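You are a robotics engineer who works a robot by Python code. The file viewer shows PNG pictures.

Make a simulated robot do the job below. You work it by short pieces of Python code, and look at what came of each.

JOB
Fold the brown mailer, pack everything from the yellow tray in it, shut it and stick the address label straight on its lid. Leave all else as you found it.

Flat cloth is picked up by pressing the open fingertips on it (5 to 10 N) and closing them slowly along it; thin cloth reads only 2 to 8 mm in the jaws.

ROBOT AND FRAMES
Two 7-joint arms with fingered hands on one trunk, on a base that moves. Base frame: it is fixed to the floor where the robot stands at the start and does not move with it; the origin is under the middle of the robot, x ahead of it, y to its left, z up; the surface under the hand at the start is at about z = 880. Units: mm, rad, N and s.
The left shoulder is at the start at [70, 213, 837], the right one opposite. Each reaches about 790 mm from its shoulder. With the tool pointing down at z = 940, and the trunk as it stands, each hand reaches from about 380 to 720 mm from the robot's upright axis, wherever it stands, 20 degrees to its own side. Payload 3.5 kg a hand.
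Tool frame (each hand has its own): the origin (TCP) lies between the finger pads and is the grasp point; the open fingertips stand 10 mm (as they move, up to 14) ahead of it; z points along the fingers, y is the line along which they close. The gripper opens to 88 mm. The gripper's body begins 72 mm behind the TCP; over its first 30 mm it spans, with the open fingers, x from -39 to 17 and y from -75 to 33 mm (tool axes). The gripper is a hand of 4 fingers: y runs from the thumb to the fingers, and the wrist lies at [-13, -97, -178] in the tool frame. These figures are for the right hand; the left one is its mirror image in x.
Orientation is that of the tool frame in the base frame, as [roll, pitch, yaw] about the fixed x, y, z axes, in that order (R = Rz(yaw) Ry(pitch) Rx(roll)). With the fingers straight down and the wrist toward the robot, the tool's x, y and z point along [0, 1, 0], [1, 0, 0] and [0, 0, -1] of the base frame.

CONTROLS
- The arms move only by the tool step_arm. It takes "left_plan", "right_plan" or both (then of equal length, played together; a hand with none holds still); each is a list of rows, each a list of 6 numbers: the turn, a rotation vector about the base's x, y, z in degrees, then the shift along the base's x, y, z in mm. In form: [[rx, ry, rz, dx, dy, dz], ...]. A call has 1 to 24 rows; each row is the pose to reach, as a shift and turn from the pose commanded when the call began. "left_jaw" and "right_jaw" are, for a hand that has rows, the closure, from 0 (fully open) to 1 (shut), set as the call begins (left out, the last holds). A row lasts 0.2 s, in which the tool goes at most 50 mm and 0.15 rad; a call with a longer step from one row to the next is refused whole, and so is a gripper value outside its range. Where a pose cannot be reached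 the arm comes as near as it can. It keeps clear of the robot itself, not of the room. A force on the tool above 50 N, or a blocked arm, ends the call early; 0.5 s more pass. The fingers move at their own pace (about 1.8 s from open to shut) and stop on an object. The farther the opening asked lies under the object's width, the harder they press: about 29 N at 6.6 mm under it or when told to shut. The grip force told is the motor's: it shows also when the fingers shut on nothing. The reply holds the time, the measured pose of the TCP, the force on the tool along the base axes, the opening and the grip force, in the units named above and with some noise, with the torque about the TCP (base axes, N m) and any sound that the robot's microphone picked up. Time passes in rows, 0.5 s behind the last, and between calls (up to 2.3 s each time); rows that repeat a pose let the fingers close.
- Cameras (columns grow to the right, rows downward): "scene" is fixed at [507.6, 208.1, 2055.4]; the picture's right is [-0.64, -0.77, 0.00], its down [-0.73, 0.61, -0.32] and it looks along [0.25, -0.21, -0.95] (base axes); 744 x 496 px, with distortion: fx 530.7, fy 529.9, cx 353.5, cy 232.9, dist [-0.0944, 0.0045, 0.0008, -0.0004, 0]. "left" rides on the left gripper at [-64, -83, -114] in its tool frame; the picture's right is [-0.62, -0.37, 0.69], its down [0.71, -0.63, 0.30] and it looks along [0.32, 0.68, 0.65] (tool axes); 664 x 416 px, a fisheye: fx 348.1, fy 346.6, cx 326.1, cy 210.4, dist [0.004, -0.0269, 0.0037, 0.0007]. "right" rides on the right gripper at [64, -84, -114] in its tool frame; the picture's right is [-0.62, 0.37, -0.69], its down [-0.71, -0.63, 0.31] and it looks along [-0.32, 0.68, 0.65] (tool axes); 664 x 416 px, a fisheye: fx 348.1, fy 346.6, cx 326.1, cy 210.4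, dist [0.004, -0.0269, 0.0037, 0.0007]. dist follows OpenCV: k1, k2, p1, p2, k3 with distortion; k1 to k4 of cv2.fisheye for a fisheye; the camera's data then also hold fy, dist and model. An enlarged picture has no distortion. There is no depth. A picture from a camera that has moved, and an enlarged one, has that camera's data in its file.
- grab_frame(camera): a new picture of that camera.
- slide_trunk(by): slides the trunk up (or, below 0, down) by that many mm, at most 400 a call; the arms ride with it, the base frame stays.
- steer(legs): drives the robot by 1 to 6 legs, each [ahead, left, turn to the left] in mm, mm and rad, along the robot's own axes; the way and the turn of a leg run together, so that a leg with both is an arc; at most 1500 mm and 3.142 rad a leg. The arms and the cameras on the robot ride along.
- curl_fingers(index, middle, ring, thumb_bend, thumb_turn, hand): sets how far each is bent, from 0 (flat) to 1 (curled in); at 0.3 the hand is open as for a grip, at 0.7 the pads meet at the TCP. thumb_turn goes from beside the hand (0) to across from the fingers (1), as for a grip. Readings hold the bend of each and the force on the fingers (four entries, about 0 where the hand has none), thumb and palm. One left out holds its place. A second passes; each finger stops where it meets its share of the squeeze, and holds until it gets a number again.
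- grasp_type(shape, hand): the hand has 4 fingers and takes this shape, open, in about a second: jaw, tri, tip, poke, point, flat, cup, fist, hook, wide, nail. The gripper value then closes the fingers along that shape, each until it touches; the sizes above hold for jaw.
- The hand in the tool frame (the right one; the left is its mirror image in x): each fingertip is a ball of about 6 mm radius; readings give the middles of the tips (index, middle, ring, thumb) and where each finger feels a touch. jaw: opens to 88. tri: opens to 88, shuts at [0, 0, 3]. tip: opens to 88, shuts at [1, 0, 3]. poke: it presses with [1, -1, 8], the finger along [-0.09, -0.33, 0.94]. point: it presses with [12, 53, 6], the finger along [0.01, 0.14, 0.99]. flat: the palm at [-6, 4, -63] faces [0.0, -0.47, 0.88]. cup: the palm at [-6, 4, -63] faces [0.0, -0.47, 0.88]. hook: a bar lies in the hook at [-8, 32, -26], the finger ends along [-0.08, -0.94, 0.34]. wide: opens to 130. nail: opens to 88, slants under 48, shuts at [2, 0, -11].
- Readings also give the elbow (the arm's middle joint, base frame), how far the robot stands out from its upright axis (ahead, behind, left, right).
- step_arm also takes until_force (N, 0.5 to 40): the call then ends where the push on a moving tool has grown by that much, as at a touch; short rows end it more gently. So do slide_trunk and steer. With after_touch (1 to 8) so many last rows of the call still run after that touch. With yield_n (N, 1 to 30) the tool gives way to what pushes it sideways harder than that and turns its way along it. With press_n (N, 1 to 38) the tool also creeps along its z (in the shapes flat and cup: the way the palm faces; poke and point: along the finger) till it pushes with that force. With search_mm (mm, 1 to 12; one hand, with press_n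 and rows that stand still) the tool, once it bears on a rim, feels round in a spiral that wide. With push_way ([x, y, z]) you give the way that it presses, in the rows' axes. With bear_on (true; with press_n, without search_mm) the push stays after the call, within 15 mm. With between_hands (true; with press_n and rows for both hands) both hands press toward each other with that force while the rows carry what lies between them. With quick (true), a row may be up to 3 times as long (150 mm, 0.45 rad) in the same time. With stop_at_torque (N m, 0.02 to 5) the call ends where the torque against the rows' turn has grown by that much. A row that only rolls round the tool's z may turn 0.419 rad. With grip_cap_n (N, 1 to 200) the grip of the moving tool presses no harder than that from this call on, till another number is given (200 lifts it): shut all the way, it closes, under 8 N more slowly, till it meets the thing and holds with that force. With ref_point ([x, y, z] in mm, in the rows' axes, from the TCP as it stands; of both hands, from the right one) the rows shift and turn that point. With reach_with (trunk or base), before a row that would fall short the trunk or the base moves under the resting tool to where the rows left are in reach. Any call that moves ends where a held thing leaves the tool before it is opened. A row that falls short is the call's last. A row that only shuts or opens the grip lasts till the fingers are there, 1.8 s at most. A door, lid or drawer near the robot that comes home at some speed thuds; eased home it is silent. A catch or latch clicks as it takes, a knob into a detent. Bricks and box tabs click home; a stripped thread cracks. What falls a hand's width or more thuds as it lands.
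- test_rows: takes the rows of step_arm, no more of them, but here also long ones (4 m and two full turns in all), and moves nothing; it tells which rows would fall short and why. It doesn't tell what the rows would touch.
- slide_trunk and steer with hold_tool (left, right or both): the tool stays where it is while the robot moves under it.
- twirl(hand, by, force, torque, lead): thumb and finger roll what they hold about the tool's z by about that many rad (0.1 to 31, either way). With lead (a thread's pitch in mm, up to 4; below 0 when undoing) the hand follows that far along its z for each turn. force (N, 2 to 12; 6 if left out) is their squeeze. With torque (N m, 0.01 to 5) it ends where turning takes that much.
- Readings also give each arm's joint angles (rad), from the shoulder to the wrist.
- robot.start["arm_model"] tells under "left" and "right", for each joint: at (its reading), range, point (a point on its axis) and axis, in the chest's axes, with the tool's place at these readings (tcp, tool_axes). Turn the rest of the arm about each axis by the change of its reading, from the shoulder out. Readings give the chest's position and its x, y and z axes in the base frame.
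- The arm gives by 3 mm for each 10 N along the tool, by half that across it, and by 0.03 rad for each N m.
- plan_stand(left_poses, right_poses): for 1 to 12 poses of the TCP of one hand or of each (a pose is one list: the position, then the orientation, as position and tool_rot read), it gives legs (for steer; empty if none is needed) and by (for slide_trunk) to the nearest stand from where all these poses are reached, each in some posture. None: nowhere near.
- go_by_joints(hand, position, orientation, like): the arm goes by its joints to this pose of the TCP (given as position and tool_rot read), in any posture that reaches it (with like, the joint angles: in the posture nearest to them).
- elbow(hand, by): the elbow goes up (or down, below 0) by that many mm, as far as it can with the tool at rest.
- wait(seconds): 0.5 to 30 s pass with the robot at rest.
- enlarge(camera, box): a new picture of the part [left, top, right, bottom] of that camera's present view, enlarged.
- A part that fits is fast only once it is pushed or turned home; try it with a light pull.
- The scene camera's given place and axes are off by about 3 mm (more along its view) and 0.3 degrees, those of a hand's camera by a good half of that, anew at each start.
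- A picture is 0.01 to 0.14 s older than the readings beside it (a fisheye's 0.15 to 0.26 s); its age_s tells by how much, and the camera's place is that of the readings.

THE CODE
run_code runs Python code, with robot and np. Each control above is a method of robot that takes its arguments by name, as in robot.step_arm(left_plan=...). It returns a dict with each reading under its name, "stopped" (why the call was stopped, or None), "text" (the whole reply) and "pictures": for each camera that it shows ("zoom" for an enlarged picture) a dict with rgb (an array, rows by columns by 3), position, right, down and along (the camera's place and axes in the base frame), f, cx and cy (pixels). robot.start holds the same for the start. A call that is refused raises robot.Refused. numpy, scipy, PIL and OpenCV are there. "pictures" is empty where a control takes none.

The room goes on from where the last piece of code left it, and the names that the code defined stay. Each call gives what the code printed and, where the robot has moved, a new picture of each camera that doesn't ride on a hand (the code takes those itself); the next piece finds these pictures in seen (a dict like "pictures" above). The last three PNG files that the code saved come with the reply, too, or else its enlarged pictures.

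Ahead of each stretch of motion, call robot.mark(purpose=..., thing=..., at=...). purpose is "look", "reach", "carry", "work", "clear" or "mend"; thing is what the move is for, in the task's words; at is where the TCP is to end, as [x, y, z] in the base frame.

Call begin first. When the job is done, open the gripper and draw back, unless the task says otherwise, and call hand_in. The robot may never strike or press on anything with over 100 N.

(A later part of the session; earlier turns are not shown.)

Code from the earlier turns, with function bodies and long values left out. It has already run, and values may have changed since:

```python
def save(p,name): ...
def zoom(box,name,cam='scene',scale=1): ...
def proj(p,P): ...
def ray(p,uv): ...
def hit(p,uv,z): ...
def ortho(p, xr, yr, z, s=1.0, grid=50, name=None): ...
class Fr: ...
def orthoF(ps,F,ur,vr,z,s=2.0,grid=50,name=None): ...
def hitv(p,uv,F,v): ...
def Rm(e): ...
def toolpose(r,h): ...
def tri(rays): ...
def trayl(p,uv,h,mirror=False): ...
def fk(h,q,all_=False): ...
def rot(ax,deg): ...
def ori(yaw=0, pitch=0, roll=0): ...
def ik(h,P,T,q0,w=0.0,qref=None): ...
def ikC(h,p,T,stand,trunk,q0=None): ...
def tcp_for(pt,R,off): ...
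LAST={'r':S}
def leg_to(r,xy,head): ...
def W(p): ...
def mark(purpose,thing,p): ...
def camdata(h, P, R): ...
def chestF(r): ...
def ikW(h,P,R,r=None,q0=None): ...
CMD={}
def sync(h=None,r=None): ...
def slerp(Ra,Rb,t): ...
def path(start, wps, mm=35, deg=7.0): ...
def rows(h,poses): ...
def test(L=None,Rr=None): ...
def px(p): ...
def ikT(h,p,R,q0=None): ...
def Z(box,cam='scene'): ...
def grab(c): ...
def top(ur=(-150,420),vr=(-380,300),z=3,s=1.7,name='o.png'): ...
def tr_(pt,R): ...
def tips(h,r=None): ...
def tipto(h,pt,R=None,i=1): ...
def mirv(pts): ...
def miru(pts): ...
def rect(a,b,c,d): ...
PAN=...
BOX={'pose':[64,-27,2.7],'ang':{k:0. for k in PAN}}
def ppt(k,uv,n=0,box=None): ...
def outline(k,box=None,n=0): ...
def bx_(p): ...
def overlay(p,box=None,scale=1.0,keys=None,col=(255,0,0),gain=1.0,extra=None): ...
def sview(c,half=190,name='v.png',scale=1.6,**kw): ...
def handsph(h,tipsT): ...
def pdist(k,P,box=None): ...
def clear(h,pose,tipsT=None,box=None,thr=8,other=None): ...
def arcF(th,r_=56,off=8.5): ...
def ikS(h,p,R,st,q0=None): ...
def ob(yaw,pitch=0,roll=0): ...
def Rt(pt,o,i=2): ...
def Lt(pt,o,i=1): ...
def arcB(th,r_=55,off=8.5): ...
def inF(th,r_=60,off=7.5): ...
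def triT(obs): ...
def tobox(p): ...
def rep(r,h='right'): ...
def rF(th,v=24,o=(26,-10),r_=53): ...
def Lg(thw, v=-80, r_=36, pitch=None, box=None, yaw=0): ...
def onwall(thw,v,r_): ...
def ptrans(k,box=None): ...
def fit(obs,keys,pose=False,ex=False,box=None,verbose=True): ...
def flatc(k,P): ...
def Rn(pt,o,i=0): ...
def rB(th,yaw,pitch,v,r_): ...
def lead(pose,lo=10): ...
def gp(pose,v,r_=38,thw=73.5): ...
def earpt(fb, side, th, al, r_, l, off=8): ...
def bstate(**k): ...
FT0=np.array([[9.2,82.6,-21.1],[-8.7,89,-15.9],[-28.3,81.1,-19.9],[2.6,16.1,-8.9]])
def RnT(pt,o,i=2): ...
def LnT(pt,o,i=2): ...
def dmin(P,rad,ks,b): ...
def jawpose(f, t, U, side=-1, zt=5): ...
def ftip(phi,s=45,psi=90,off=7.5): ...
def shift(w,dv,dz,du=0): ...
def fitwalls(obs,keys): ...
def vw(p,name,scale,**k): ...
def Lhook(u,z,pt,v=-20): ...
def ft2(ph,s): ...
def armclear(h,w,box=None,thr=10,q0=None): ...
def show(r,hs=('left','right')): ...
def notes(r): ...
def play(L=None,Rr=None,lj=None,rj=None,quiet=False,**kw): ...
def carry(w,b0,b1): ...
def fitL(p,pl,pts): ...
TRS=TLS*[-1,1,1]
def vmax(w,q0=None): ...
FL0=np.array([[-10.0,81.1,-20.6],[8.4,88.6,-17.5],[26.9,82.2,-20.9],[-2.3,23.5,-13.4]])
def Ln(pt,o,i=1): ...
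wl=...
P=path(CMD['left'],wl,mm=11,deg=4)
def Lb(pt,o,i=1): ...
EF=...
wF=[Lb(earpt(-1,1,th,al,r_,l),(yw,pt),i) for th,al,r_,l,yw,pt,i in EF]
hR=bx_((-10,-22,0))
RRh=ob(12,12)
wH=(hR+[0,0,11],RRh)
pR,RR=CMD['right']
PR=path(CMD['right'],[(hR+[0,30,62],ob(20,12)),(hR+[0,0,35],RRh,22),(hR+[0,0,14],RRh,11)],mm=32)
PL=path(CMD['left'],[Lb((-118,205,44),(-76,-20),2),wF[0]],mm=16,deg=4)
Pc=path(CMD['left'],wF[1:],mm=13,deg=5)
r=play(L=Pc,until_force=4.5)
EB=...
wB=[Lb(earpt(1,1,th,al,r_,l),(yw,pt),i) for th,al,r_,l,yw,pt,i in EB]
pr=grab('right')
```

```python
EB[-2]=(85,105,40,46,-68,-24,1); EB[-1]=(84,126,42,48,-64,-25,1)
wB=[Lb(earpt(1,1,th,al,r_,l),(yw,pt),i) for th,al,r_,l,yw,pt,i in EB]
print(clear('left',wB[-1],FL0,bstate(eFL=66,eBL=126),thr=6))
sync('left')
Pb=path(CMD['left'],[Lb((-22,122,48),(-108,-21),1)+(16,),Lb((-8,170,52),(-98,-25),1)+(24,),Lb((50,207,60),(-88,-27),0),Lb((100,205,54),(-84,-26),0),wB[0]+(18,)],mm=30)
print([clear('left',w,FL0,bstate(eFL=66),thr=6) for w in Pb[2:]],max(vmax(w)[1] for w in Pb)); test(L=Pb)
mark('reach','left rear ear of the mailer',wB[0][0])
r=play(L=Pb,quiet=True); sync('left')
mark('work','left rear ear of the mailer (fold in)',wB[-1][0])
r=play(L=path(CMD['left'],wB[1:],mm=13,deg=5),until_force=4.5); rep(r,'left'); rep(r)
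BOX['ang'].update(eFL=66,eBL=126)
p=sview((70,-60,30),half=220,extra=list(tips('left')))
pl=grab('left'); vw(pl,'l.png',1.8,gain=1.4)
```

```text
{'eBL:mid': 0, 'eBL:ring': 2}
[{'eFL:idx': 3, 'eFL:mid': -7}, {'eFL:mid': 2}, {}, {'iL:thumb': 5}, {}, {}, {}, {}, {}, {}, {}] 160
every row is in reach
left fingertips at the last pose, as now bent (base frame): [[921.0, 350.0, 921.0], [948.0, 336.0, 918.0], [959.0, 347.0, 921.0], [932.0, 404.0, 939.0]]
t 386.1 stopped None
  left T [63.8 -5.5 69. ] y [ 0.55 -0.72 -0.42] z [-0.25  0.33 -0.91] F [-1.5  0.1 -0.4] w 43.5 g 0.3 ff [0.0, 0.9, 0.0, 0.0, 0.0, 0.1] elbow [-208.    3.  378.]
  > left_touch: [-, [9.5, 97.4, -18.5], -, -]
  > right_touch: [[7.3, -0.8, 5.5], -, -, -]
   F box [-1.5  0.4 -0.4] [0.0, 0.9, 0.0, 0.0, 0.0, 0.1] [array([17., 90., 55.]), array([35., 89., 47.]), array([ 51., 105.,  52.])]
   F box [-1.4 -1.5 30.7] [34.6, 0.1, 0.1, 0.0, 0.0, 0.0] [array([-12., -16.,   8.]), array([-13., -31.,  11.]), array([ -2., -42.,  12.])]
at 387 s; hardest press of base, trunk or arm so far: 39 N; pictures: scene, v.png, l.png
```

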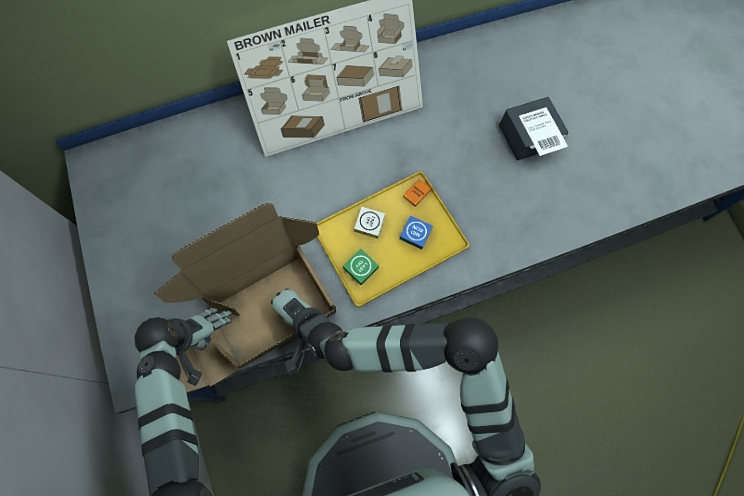

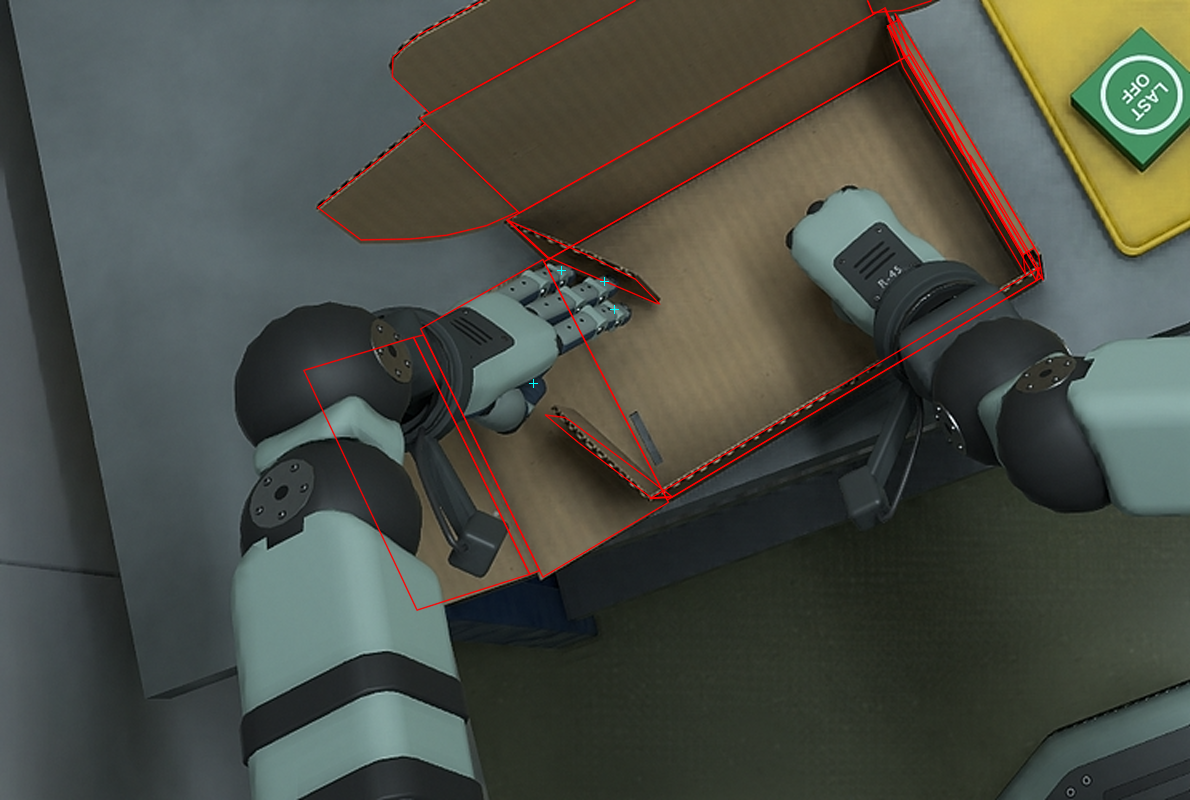

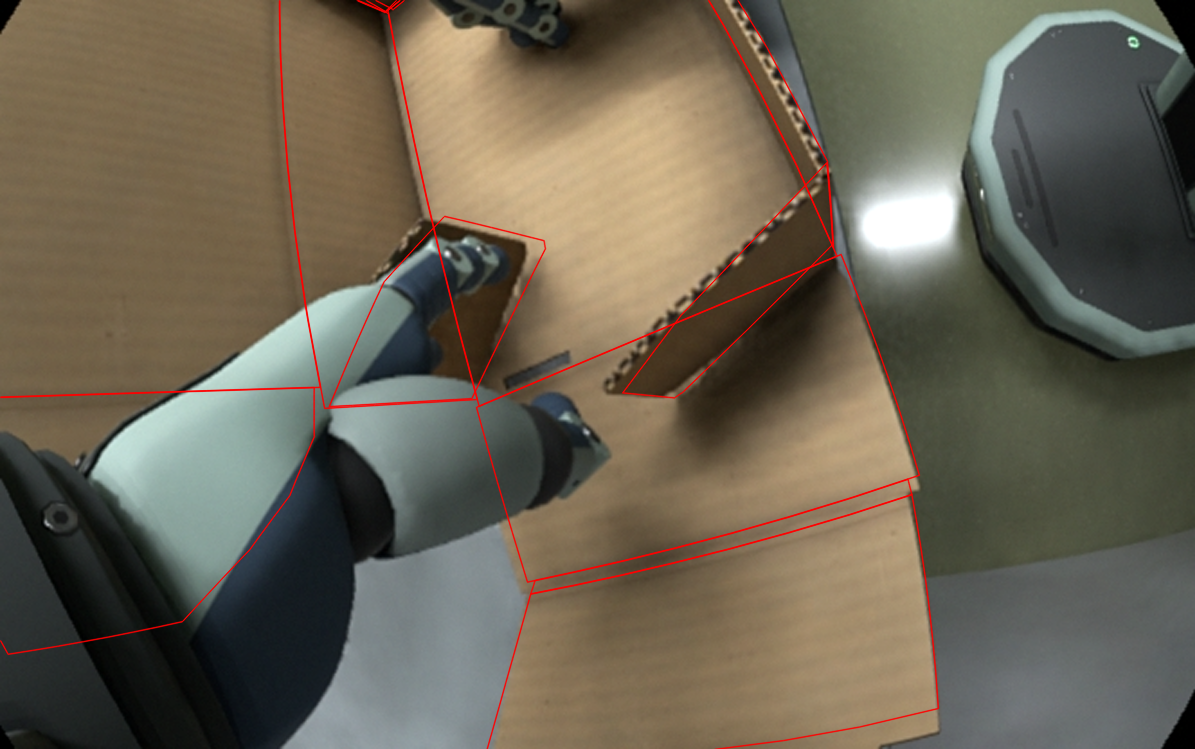

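```python
sync('left')
w1=Lb(earpt(1,1,84,140,44,40),(-60,-25),2); w2=Lb(earpt(1,1,84,154,44,42),(-52,-25),2)
print([clear('left',w,FL0,bstate(eBL=a),thr=6,other=('right',CMD['right'])) for w,a in ((w1,140),(w2,154))])
r=play(L=path(CMD['left'],[w1,w2],mm=8,deg=4),until_force=4); rep(r,'left')
p0=sview((70,-60,30),half=220,name='o.png',keys=[])
Pb=path(CMD['left'],[Lb((30,95,50),(-64,-25),1)+(16,),Lb((22,125,52),(-76,-25),1)+(18,),Lb((15,172,58),(-84,-25),1)],mm=24)
print([clear('left',w,FL0,bstate(eBL=150),thr=5) for w in Pb])
mark('clear','left rear ear of the mailer',Pb[-1][0])
r=play(L=Pb,quiet=True)
BOX['ang'].update(eBL=80)
p=sview((70,-60,30),half=220,extra=list(tips('left')))
```

```text
[{'eBL:mid': 2, 'eBL:ring': 0}, {'eBL:mid': 4, 'eBL:ring': 0}]
t 391.2 stopped None
  left T [ 65.3 -42.1  63.1] y [ 0.69 -0.59 -0.42] z [-0.32  0.28 -0.91] F [-0.3  1.4  0.3] w 43.7 g 0.3 ff [0.2, 0.8, 0.0, 0.0, 0.0, 0.1] elbow [-209.  -10.  383.]
  > left_touch: [-, [16.4, 100.4, -23.7], -, -]
  > right_touch: [[7.0, -0.2, 6.7], -, -, -]
   F box [-0.   1.4  0.3] [0.2, 0.8, 0.0, 0.0, 0.0, 0.1] [array([27., 60., 48.]), array([52., 64., 44.]), array([57., 83., 46.])]
[{'eBL:ring': 5}, {}, {}, {}, {}, {}, {}, {}, {}]
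at 394 s; hardest press of base, trunk or arm so far: 39 N; pictures: scene, o.png, v.png
```

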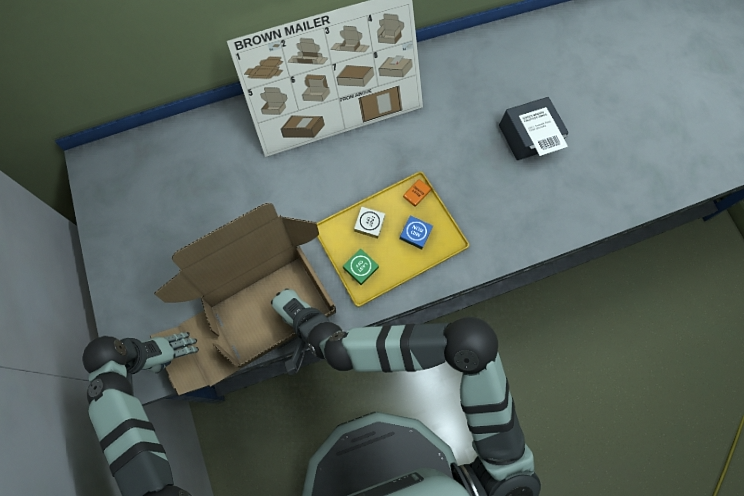

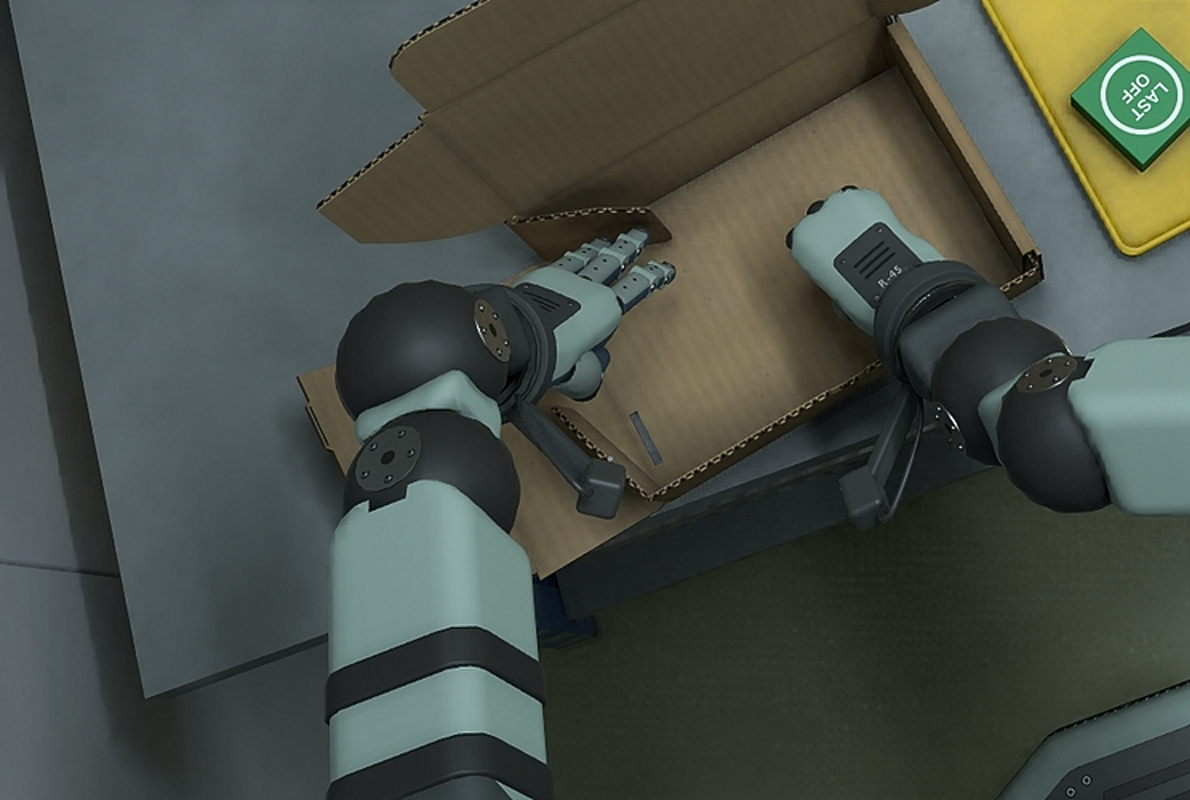

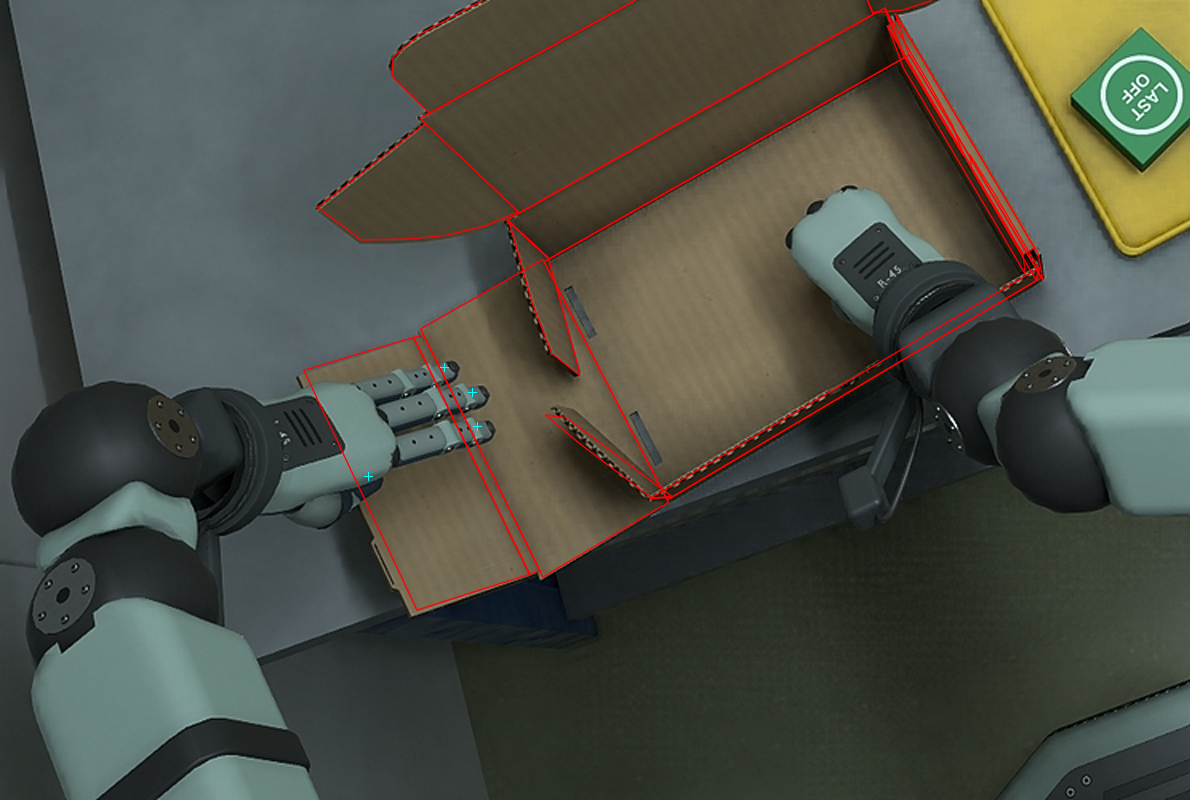

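```python
import inspect
p=sview((110,-90,30),half=200)
pl=grab('left'); vw(pl,'l.png',1.8)
pr=grab('right'); vw(pr,'r.png',1.8)
print(PAN)
print(CMD, FL0, FT0)
```

```text
{'base': (None, None, None, [(-76.5, -118.5), (76.5, -118.5), (76.5, 118.5), (-76.5, 118.5)]), 'F': ('base', (-76.5, 0), (0, 1), [(-151.5, -115.5), (-76.5, -115.5), (-76.5, 115.5), (-151.5, 115.5)]), 'B': ('base', (76.5, 0), (0, -1), [(76.5, -115.5), (151.5, -115.5), (151.5, 115.5), (76.5, 115.5)]), 'eFL': ('F', (0, 115), (1, 0), [(-79.5, 115), (-79.5, 185), (-82.5, 188), (-133.5, 188), (-146, 163), (-149.5, 115)]), 'eFR': ('F', (0, -115), (-1, 0), [(-79.5, -115), (-79.5, -185), (-82.5, -188), (-133.5, -188), (-146, -163), (-149.5, -115)]), 'eBL': ('B', (0, 115), (1, 0), [(79.5, 115), (79.5, 185), (82.5, 188), (133.5, 188), (146, 163), (149.5, 115)]), 'eBR': ('B', (0, -115), (-1, 0), [(79.5, -115), (79.5, -185), (82.5, -188), (133.5, -188), (146, -163), (149.5, -115)]), 'lid': ('B', (151.5, 0), (0, -1), [(151.5, -108), (300.5, -108), (300.5, 108), (151.5, 108)]), 'tuck': ('lid', (300.5, 0), (0, -1), [(300.5, -103), (348, -103), (363.5, -96.5), (370, -81), (370, 81), (363.5, 96.5), (348, 103), (300.5, 103)]), 'dL': ('lid', (0, 108), (1, 0), [(154, 108), (158, 125), (172, 143), (190, 157), (217, 173), (271, 173), (293.5, 108)]), 'dR': ('lid', (0, -108), (-1, 0), [(154, -108), (158, -125), (172, -143), (190, -157), (217, -173), (271, -173), (293.5, -108)]), 'oL': ('base', (0, 118.5), (1, 0), [(-78, 118.5), (78, 118.5), (78, 194.5), (-78, 194.5)]), 'sL': ('oL', (0, 194.5), (1, 0), [(-74, 194.5), (74, 194.5), (74, 201.5), (-74, 201.5)]), 'iL': ('sL', (0, 201.5), (1, 0), [(-74, 201.5), (74, 201.5), (70.5, 274.5), (-70.5, 274.5)]), 'oR': ('base', (0, -118.5), (-1, 0), [(-78, -118.5), (78, -118.5), (78, -194.5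), (-78, -194.5)]), 'sR': ('oR', (0, -194.5), (-1, 0), [(-74, -194.5), (74, -194.5), (74, -201.5), (-74, -201.5)]), 'iR': ('sR', (0, -201.5), (-1, 0), [(-74, -201.5), (74, -201.5), (70.5, -274.5), (-70.5, -274.5)])}
{'left': (array([53.41, 85.33, 79.58]), array([[ 0.95,  0.27, -0.13],
       [ 0.3 , -0.87,  0.4 ],
       [ 0.  , -0.42, -0.91]])), 'right': (array([ 100.94, -190.12,   10.4 ]), array([[-0.39,  0.89,  0.21],
       [ 0.92,  0.38,  0.11],
       [ 0.02,  0.23, -0.97]]))} [[-10.   81.1 -20.6]
 [  8.4  88.6 -17.5]
 [ 26.9  82.2 -20.9]
 [ -2.3  23.5 -13.4]] [[  9.2  82.6 -21.1]
 [ -8.7  89.  -15.9]
 [-28.3  81.1 -19.9]
 [  2.6  16.1  -8.9]]
at 397 s; hardest press of base, trunk or arm so far: 39 N; pictures: v.png, l.png, r.png
```

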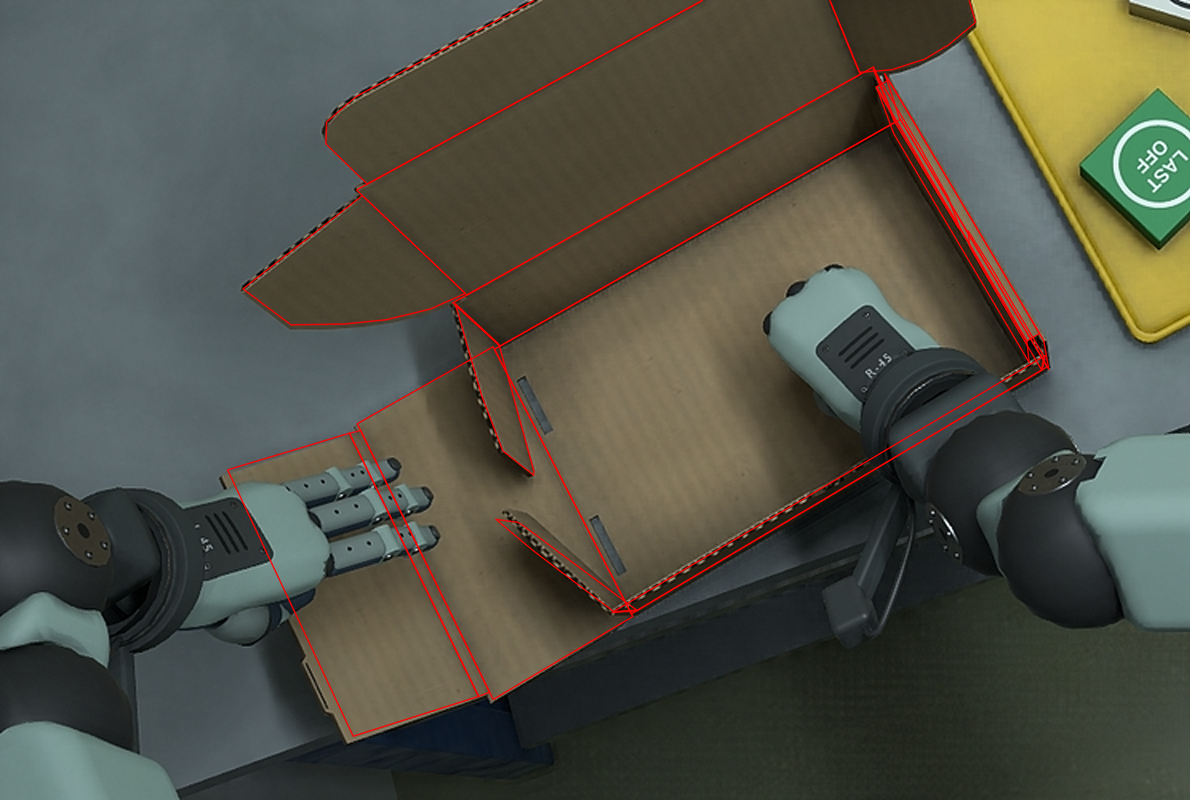

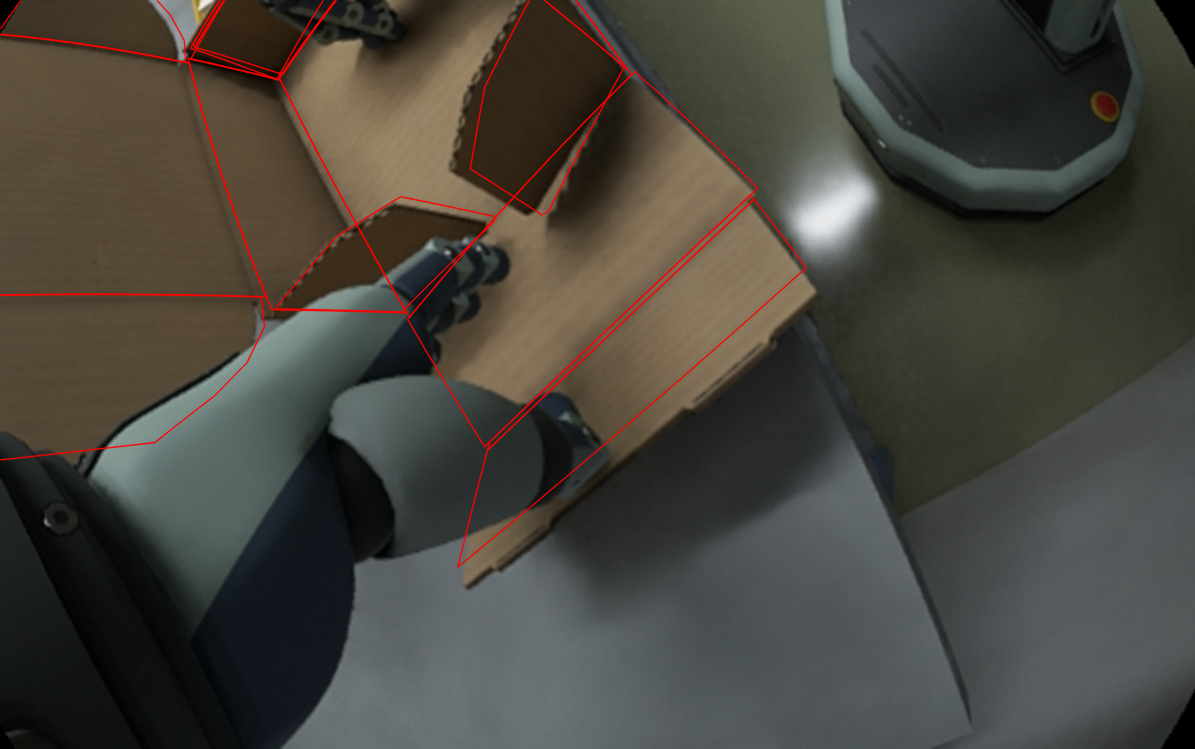

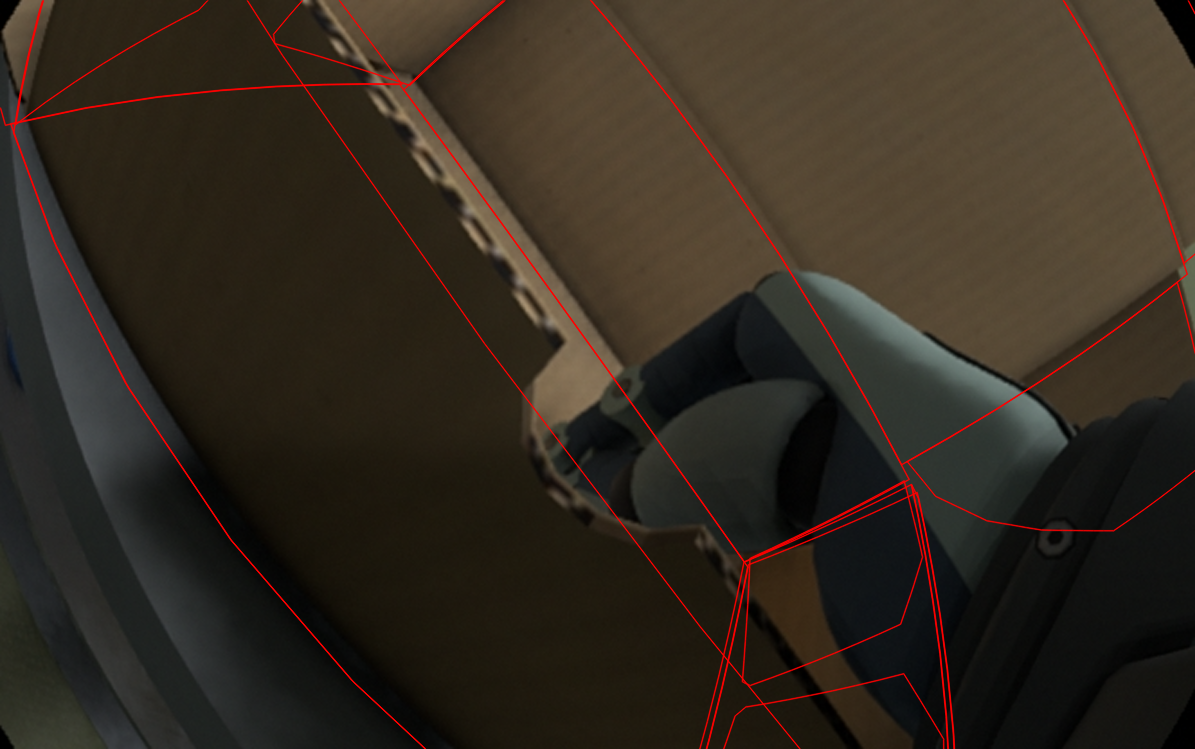

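```python
BOX['ang']['sL']=47
tl=LAST['r']['left_fingertips']
oth=('right',CMD['right'])
for al,yaw,pt in [(66,-88,-25),(90,-92,-25),(110,-98,-25),(130,-106,-25),(150,-112,-25),(156,-112,-25)]:
    w=Lb(earpt(-1,1,84,al,45,45),(yaw,pt),0)
    print(al,earpt(-1,1,84,al,45,45).round(0),w[0].round(0),vmax(w),clear('left',w,tl,bstate(eFL=al),8,oth),armclear('left',w))
```

```text
66 [-44. 141.  50.] [27. 44. 66.] (0, 59) {'eFL:idx': 1, 'eFL:mid': -7, 'eFL:ring': 1} {'el': [-229.0, 15.0, 387.0], 'err': 0.0}
90 [-36. 123.  51.] [43. 29. 67.] (0, 46) {'eFL:idx': 1, 'eFL:mid': -5, 'eFL:ring': 3, 'eBL:ring': 2} {'el': [-216.0, 9.0, 381.0], 'err': 0.0}
110 [-36. 107.  51.] [55. 13. 67.] (0, 33) {'eFL:idx': 1, 'eFL:mid': -1} {'el': [-206.0, 2.0, 376.0], 'err': 0.0}
130 [-42.  92.  50.] [64. -4. 66.] (0, 19) {'eFL:idx': 2, 'eFL:mid': 3} {'el': [-196.0, -6.0, 371.0], 'err': 0.0}
150 [-52.  80.  49.] [ 65. -20.  65.] (0, 5) {'eFL:idx': 2, 'eFL:mid': 8} {'el': [-194.0, -15.0, 371.0], 'err': 0.0}
156 [-56.  77.  49.] [ 62. -24.  65.] (0, 2) {'eFL:idx': 2} {'el': [-196.0, -17.0, 373.0], 'err': 0.0}
at 397 s; hardest press of base, trunk or arm so far: 39 N; pictures: none, as the robot has not moved
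```

```python
E=[Lb(earpt(-1,1,84,al,45,45),(yaw,-25),0) for al,yaw in [(66,-88),(90,-92),(110,-98),(130,-106),(154,-112)]]
pre=Lb((-40,153,52),(-87,-25),0)
wps=[(pre[0],pre[1],25)]+[(w[0],w[1],12) for w in E]
L=path(CMD['left'],wps)
L+= [L[-1]]
back=[Lb((-38,100,52),(-100,-25),0),Lb((-42,150,54),(-86,-25),0)]
L+=path(L[-1],[(w[0],w[1],28) for w in back])
print(len(L)); test(L=L)
mark('work','front-left ear of the mailer',E[-1][0])
r=play(L=L)
p=sview((110,-90,30),half=200)
pl=grab('left'); vw(pl,'l.png',1.8)
```

```text
18
every row is in reach
left fingertips at the last pose, as now bent (base frame): [[776.0, 360.0, 935.0], [794.0, 353.0, 926.0], [812.0, 356.0, 933.0], [788.0, 414.0, 952.0]]
   dev left [-2.  2.  1.]
t 403.4 stopped None
  left T [21.8 55.3 70.6] y [ 0.24 -0.87 -0.42] z [-0.11  0.41 -0.91] F [-0.3 -0.3  0.1] w 43.9 g 0.1 ff [0.0, 0.0, 0.1, 0.0, 0.0, 0.1] elbow [-230.   21.  391.]
  > right_touch: [[7.0, -0.5, 6.2], -, -, -]
at 404 s; hardest press of base, trunk or arm so far: 39 N; pictures: scene, v.png, l.png
```

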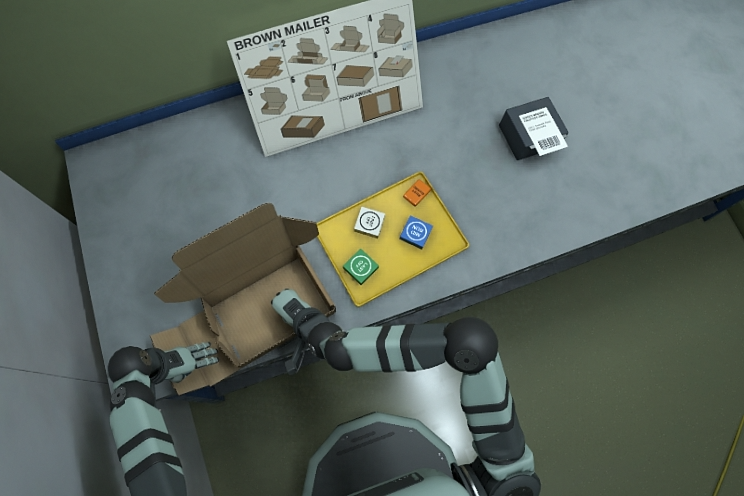

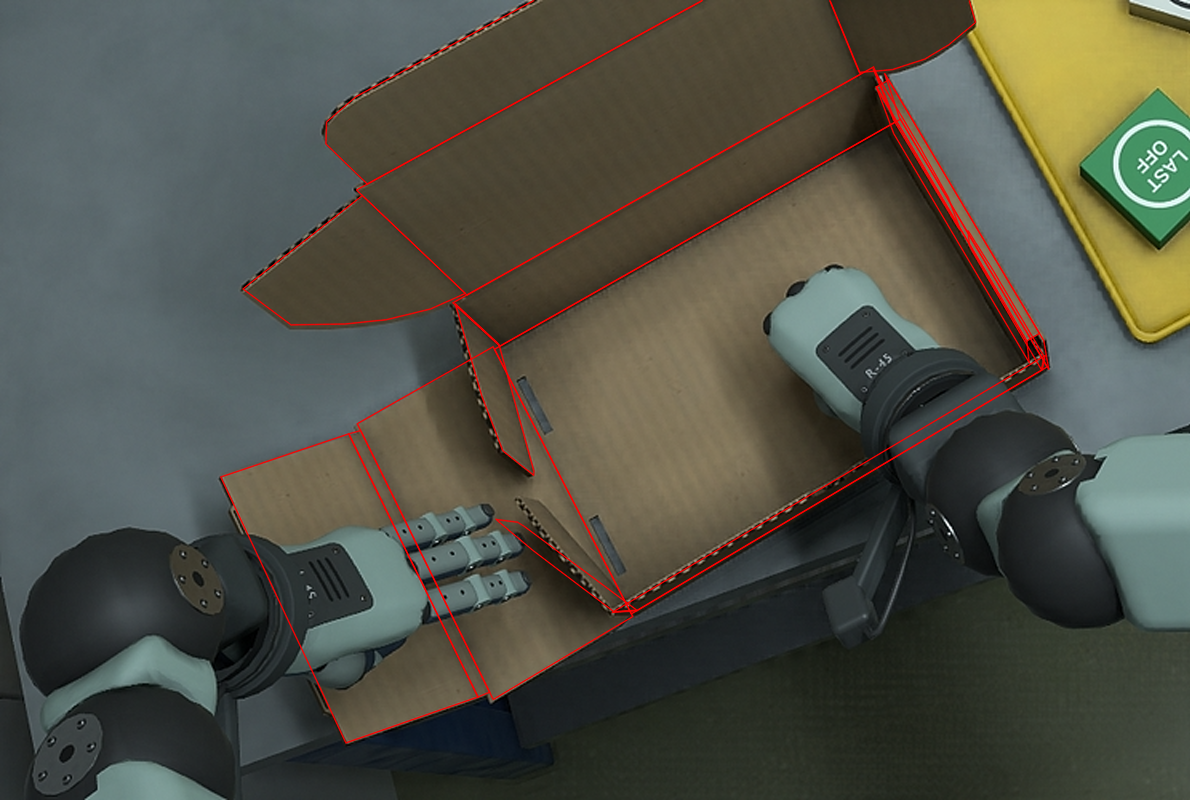

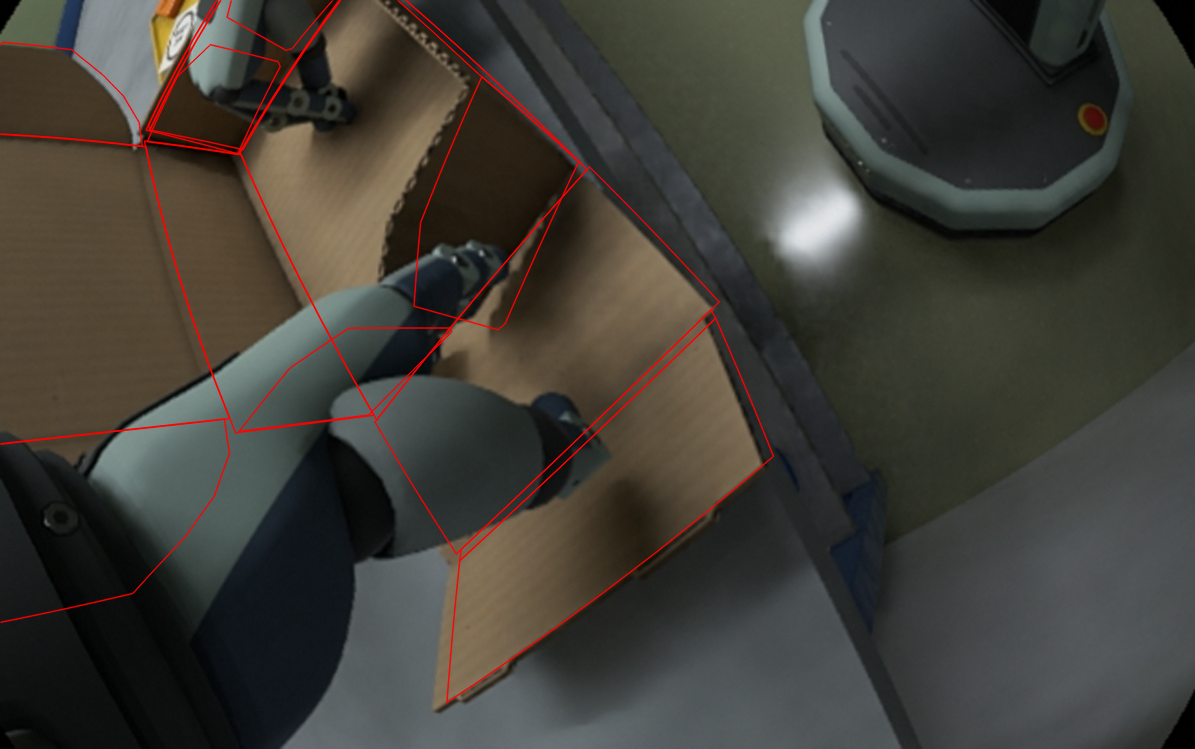

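```python
BOX['ang']['eFL']=78
def solve_oL(w,tl,lo=0,hi=120,b=None):
    # smallest outer angle at which the hand is clear of oL (hand under it)
    for a in range(hi,lo-1,-1):
        bb=bstate(oL=a); 
        c,rad,nm=handsph('left',tl); P=c@w[1].T+w[0]
        d=min((pdist('oL',P,bb)-rad).min(),(pdist('iL',P,bb)-rad).min(),(pdist('sL',P,bb)-rad).min())
        if d<0: return a+1
    return 0
A=[Lb((-118,172,54),(-80,-22),2), LnT((-34,-2,20),(-60,-4),2), LnT((-22,6,-18),(-57,10),2), LnT((-5,3,-18),(-57,10),2)]
Lf=[LnT((-5,3,-6),(-57,10),2),LnT((-4,2,5),(-57,10),2),Lb((-64,184,15),(-68,10),2),Lb((-46,181,23),(-70,8),2),Lb((-50,174,32),(-72,6),1),Lb((-44,162,46),(-75,4),1),Lb((-36,146,57),(-78,2),1),Lb((-30,127,61),(-80,0),1)]
for w in path(CMD['left'],A):
    print(w[0].round(0),vmax(w),clear('left',w,tl,None,8,oth),armclear('left',w))
print()
for w in Lf:
    a=solve_oL(w,tl)
    print(w[0].round(0),a,vmax(w),clear('left',w,tl,bstate(oL=a),6,oth),armclear('left',w,bstate(oL=a)))
```

```text
[-7. 52. 69.] (0, 69) {} {'el': [-260.0, 21.0, 400.0], 'err': 0.0}
[-37.  50.  68.] (0, 70) {} {'el': [-280.0, 6.0, 411.0], 'err': 0.0}
[-68.  48.  66.] (0, 76) {} {'el': [-282.0, -37.0, 417.0], 'err': 0.0}
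[-99.  47.  65.] (0, 76) {} {'el': [-284.0, -67.0, 419.0], 'err': 0.0}
[-99.  50.  45.] (0, 99) {} {'el': [-285.0, -34.0, 418.0], 'err': 0.0}
[-99.  53.  25.] (0, 122) {} {'el': [-286.0, 2.0, 413.0], 'err': 0.0}
[-99.  57.   5.] (0, 144) {} {'el': [-289.0, 40.0, 403.0], 'err': 0.0}
[-95.  57. -14.] (0, 159) {} {'el': [-291.0, 75.0, 389.0], 'err': 0.0}
[-91.  56. -34.] (0, 172) {} {'el': [-295.0, 110.0, 369.0], 'err': 0.0}
[-87.  56. -53.] (0, 185) {} {'el': [-301.0, 142.0, 345.0], 'err': 0.0}
[-70.  53. -53.] (0, 183) {'oL:ring': 7, 'sL:ring': 8, 'table:ring': 1} {'el': [-301.0, 151.0, 336.0], 'err': 0.0}

[-70.  53. -41.] 4 (0, 183) {'oL:ring': 1, 'sL:ring': 2, 'iL:ring': 5, 'table:ring': 1} {'el': [-299.0, 140.0, 347.0], 'err': 0.0}
[-69.  52. -30.] 12 (0, 182) {'oL:ring': 0, 'sL:ring': 2, 'iL:ring': 5, 'table:ring': 2} {'el': [-297.0, 130.0, 355.0], 'err': 0.0}
[-57.  50. -20.] 20 (0, 180) {'oL:mid': 0, 'oL:ring': 0, 'sL:mid': 5, 'sL:ring': 0, 'iL:ring': 4} {'el': [-296.0, 126.0, 357.0], 'err': 0.0}
[-38.  54.  -9.] 31 (0, 179) {'oL:idx': 1, 'oL:mid': 3, 'oL:ring': 6, 'sL:idx': 4, 'sL:mid': 5, 'sL:ring': 6} {'el': [-295.0, 130.0, 353.0], 'err': 0.0}
[-26.  64.   5.] 38 (0, 183) {'oL:idx': 1, 'oL:mid': 4, 'sL:idx': 1, 'sL:mid': 5, 'iL:idx': 5} {'el': [-294.0, 131.0, 353.0], 'err': 0.0}
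[-15.  57.  22.] 52 (0, 171) {'oL:idx': 1, 'oL:mid': 0, 'sL:idx': 2, 'sL:mid': 5} {'el': [-292.0, 128.0, 354.0], 'err': 0.0}
[ 0. 46. 36.] 71 (0, 156) {'oL:idx': 4, 'oL:mid': 1} {'el': [-285.0, 126.0, 353.0], 'err': 0.0}
[12. 31. 43.] 89 (0, 138) {'eFL:idx': 3, 'eFL:mid': -7, 'eFL:ring': -1, 'oL:idx': 5, 'oL:mid': 0} {'el': [-271.0, 114.0, 357.0], 'err': 0.0}
at 404 s; hardest press of base, trunk or arm so far: 39 N; pictures: none, as the robot has not moved
```

```python
A=[Lb((-112,174,52),(-80,-20),2), LnT((-30,0,18),(-60,-3),2), LnT((-17,5,-15),(-57,10),2)]
L=path(CMD['left'],A); print(len(L)); test(L=L)
mark('reach','left side wall of the mailer',A[-1][0])
r=play(L=L)
print(tips('left'))
pl=grab('left'); ex=[(u,v,0) for u in (2,) for v in range(-60,80,20)]
vw(pl,'l.png',1.8,extra=ex+[t for t in tips('left')[:3]])
p=sview((10,0,0),half=100,extra=ex+[t for t in tips('left')[:3]])
```

```text
9
every row is in reach
left fingertips at the last pose, as now bent (base frame): [[701.0, 402.0, 865.0], [722.0, 398.0, 861.0], [738.0, 409.0, 864.0], [697.0, 459.0, 848.0]]
   dev left [-1.5  2.6  0.1]
t 408.7 stopped None
  left T [-83.2  57.8 -49.8] y [ 0.54 -0.83  0.17] z [ 0.09 -0.15 -0.98] F [ 0.5 -0.4  0.3] w 43.7 g 0.0 ff [0.1, 0.0, 0.0, 0.0, 0.0, 0.0] elbow [-220.   92.  348.]
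  > right_touch: [[6.7, -0.3, 5.8], -, -, -]
[[-50.2 -11.7 -14.6]
 [-29.5  -7.9 -18.4]
 [-18.2   8.  -14.2]
 [-73.8  39.2 -32.5]]
at 410 s; hardest press of base, trunk or arm so far: 39 N; pictures: scene, l.png, v.png
```

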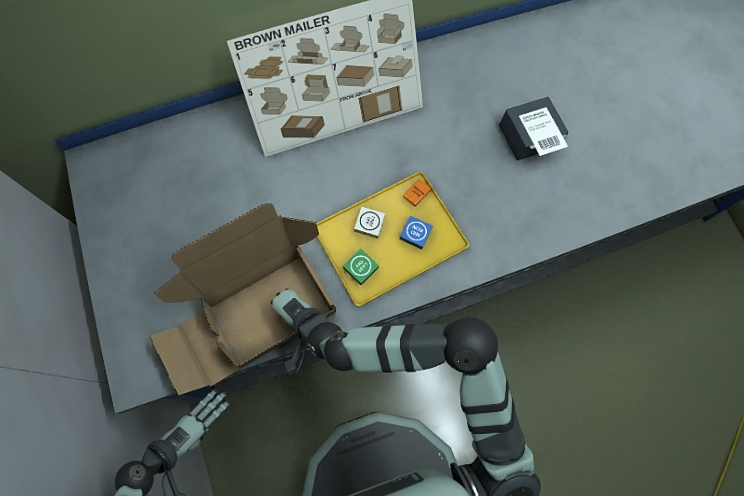

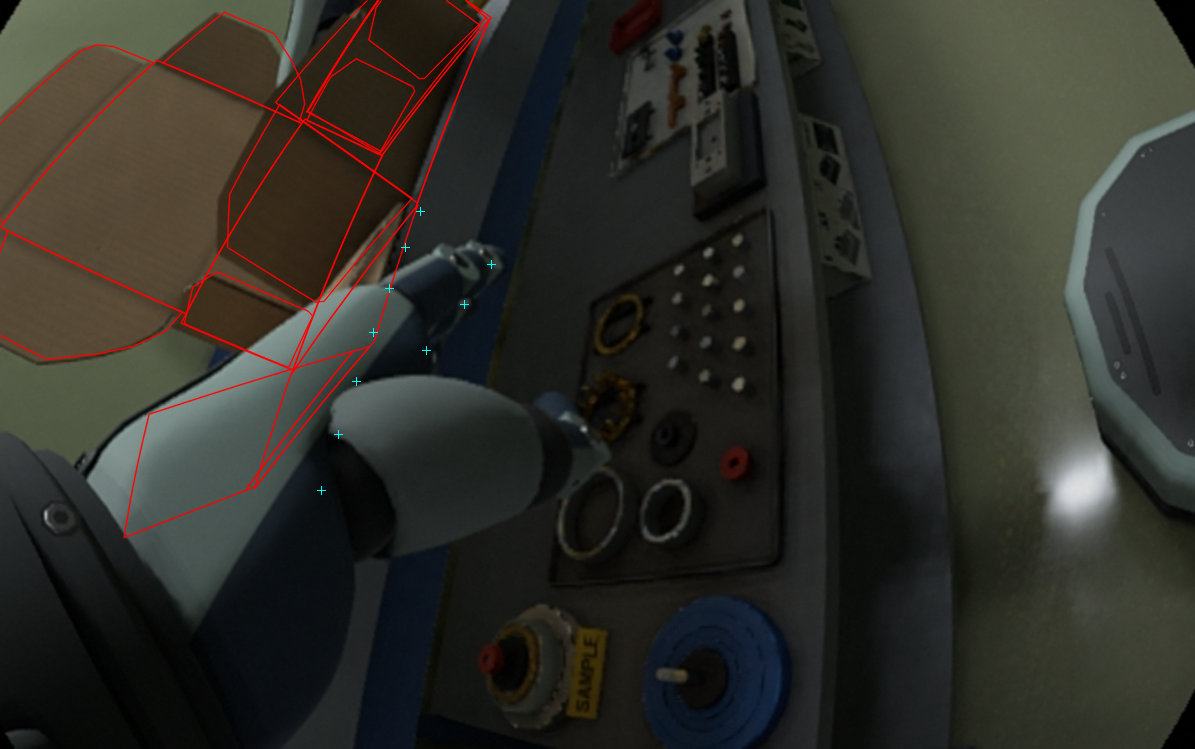

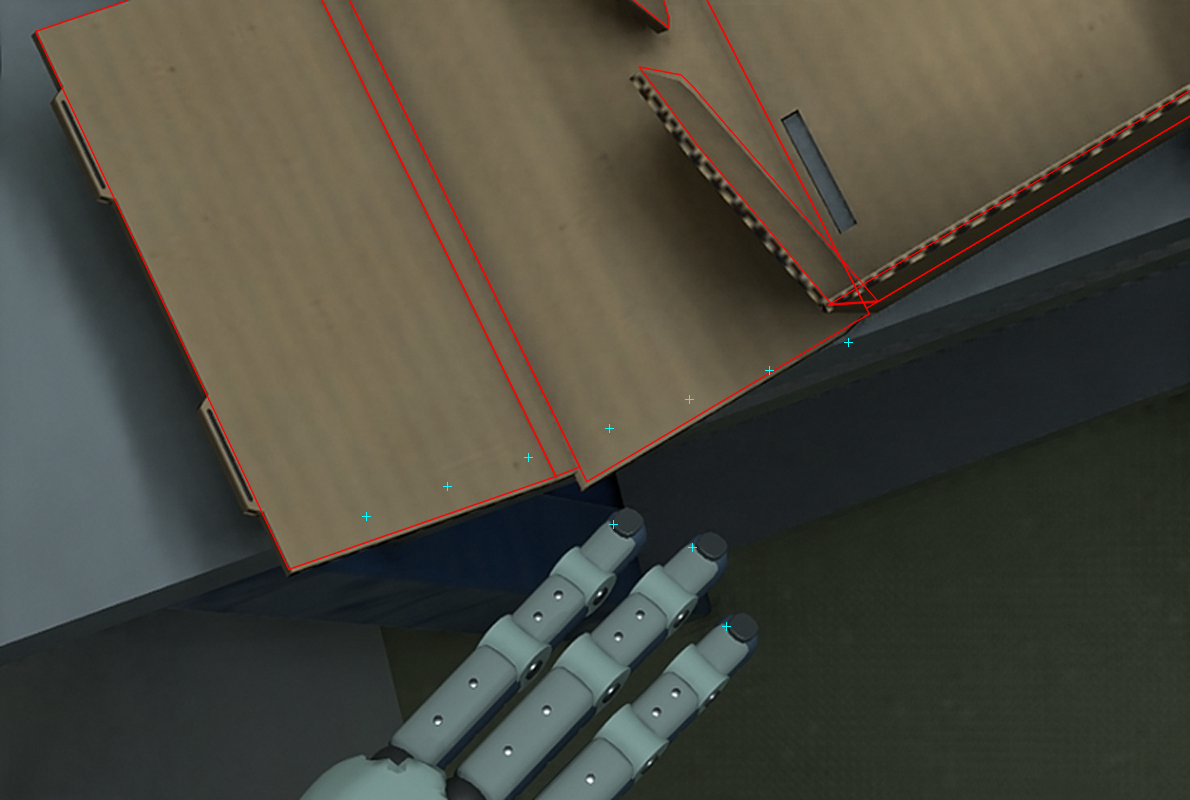

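```python
Lf=[LnT((-3,1,-14),(-57,10),2),LnT((-3,1,-5),(-57,10),2),LnT((-2,0,5),(-57,10),2),Lb((-63,182,15),(-68,10),2),Lb((-46,179,23),(-70,8),2),Lb((-49,172,32),(-72,6),1),Lb((-44,162,46),(-75,4),1)]
L=path(CMD['left'],[(w[0],w[1],9) for w in Lf]); print(len(L))
mark('work','left side wall of the mailer',Lf[-1][0])
r=play(L=L); rep(r,'left')
pl=grab('left'); b=bstate(oL=52)
vw(pl,'l.png',1.8,box=b)
p=sview((110,-90,30),half=200,box=b)
```

```text
16
   dev left [0.2 3.  1. ]
t 413.3 stopped None
  left T [-14.4  60.2  23.4] y [ 0.44 -0.9   0.07] z [ 0.03 -0.06 -1.  ] F [-0.5  1.6 -0.8] w 41.5 g 0.7 ff [0.1, 1.3, 0.0, 0.0, 0.0, 0.0] elbow [-224.   61.  368.]
  > left_touch: [-, [8.1, 82.8, -28.8], -, -]
  > right_touch: [[7.8, -0.1, 5.7], -, -, -]
   F box [-0.2  1.7 -0.8] [0.1, 1.3, 0.0, 0.0, 0.0, 0.0] [array([-71., 169.,  46.]), array([-44., 167.,  42.]), array([-26., 176.,  49.])]
at 414 s; hardest press of base, trunk or arm so far: 39 N; pictures: scene, l.png, v.png
```

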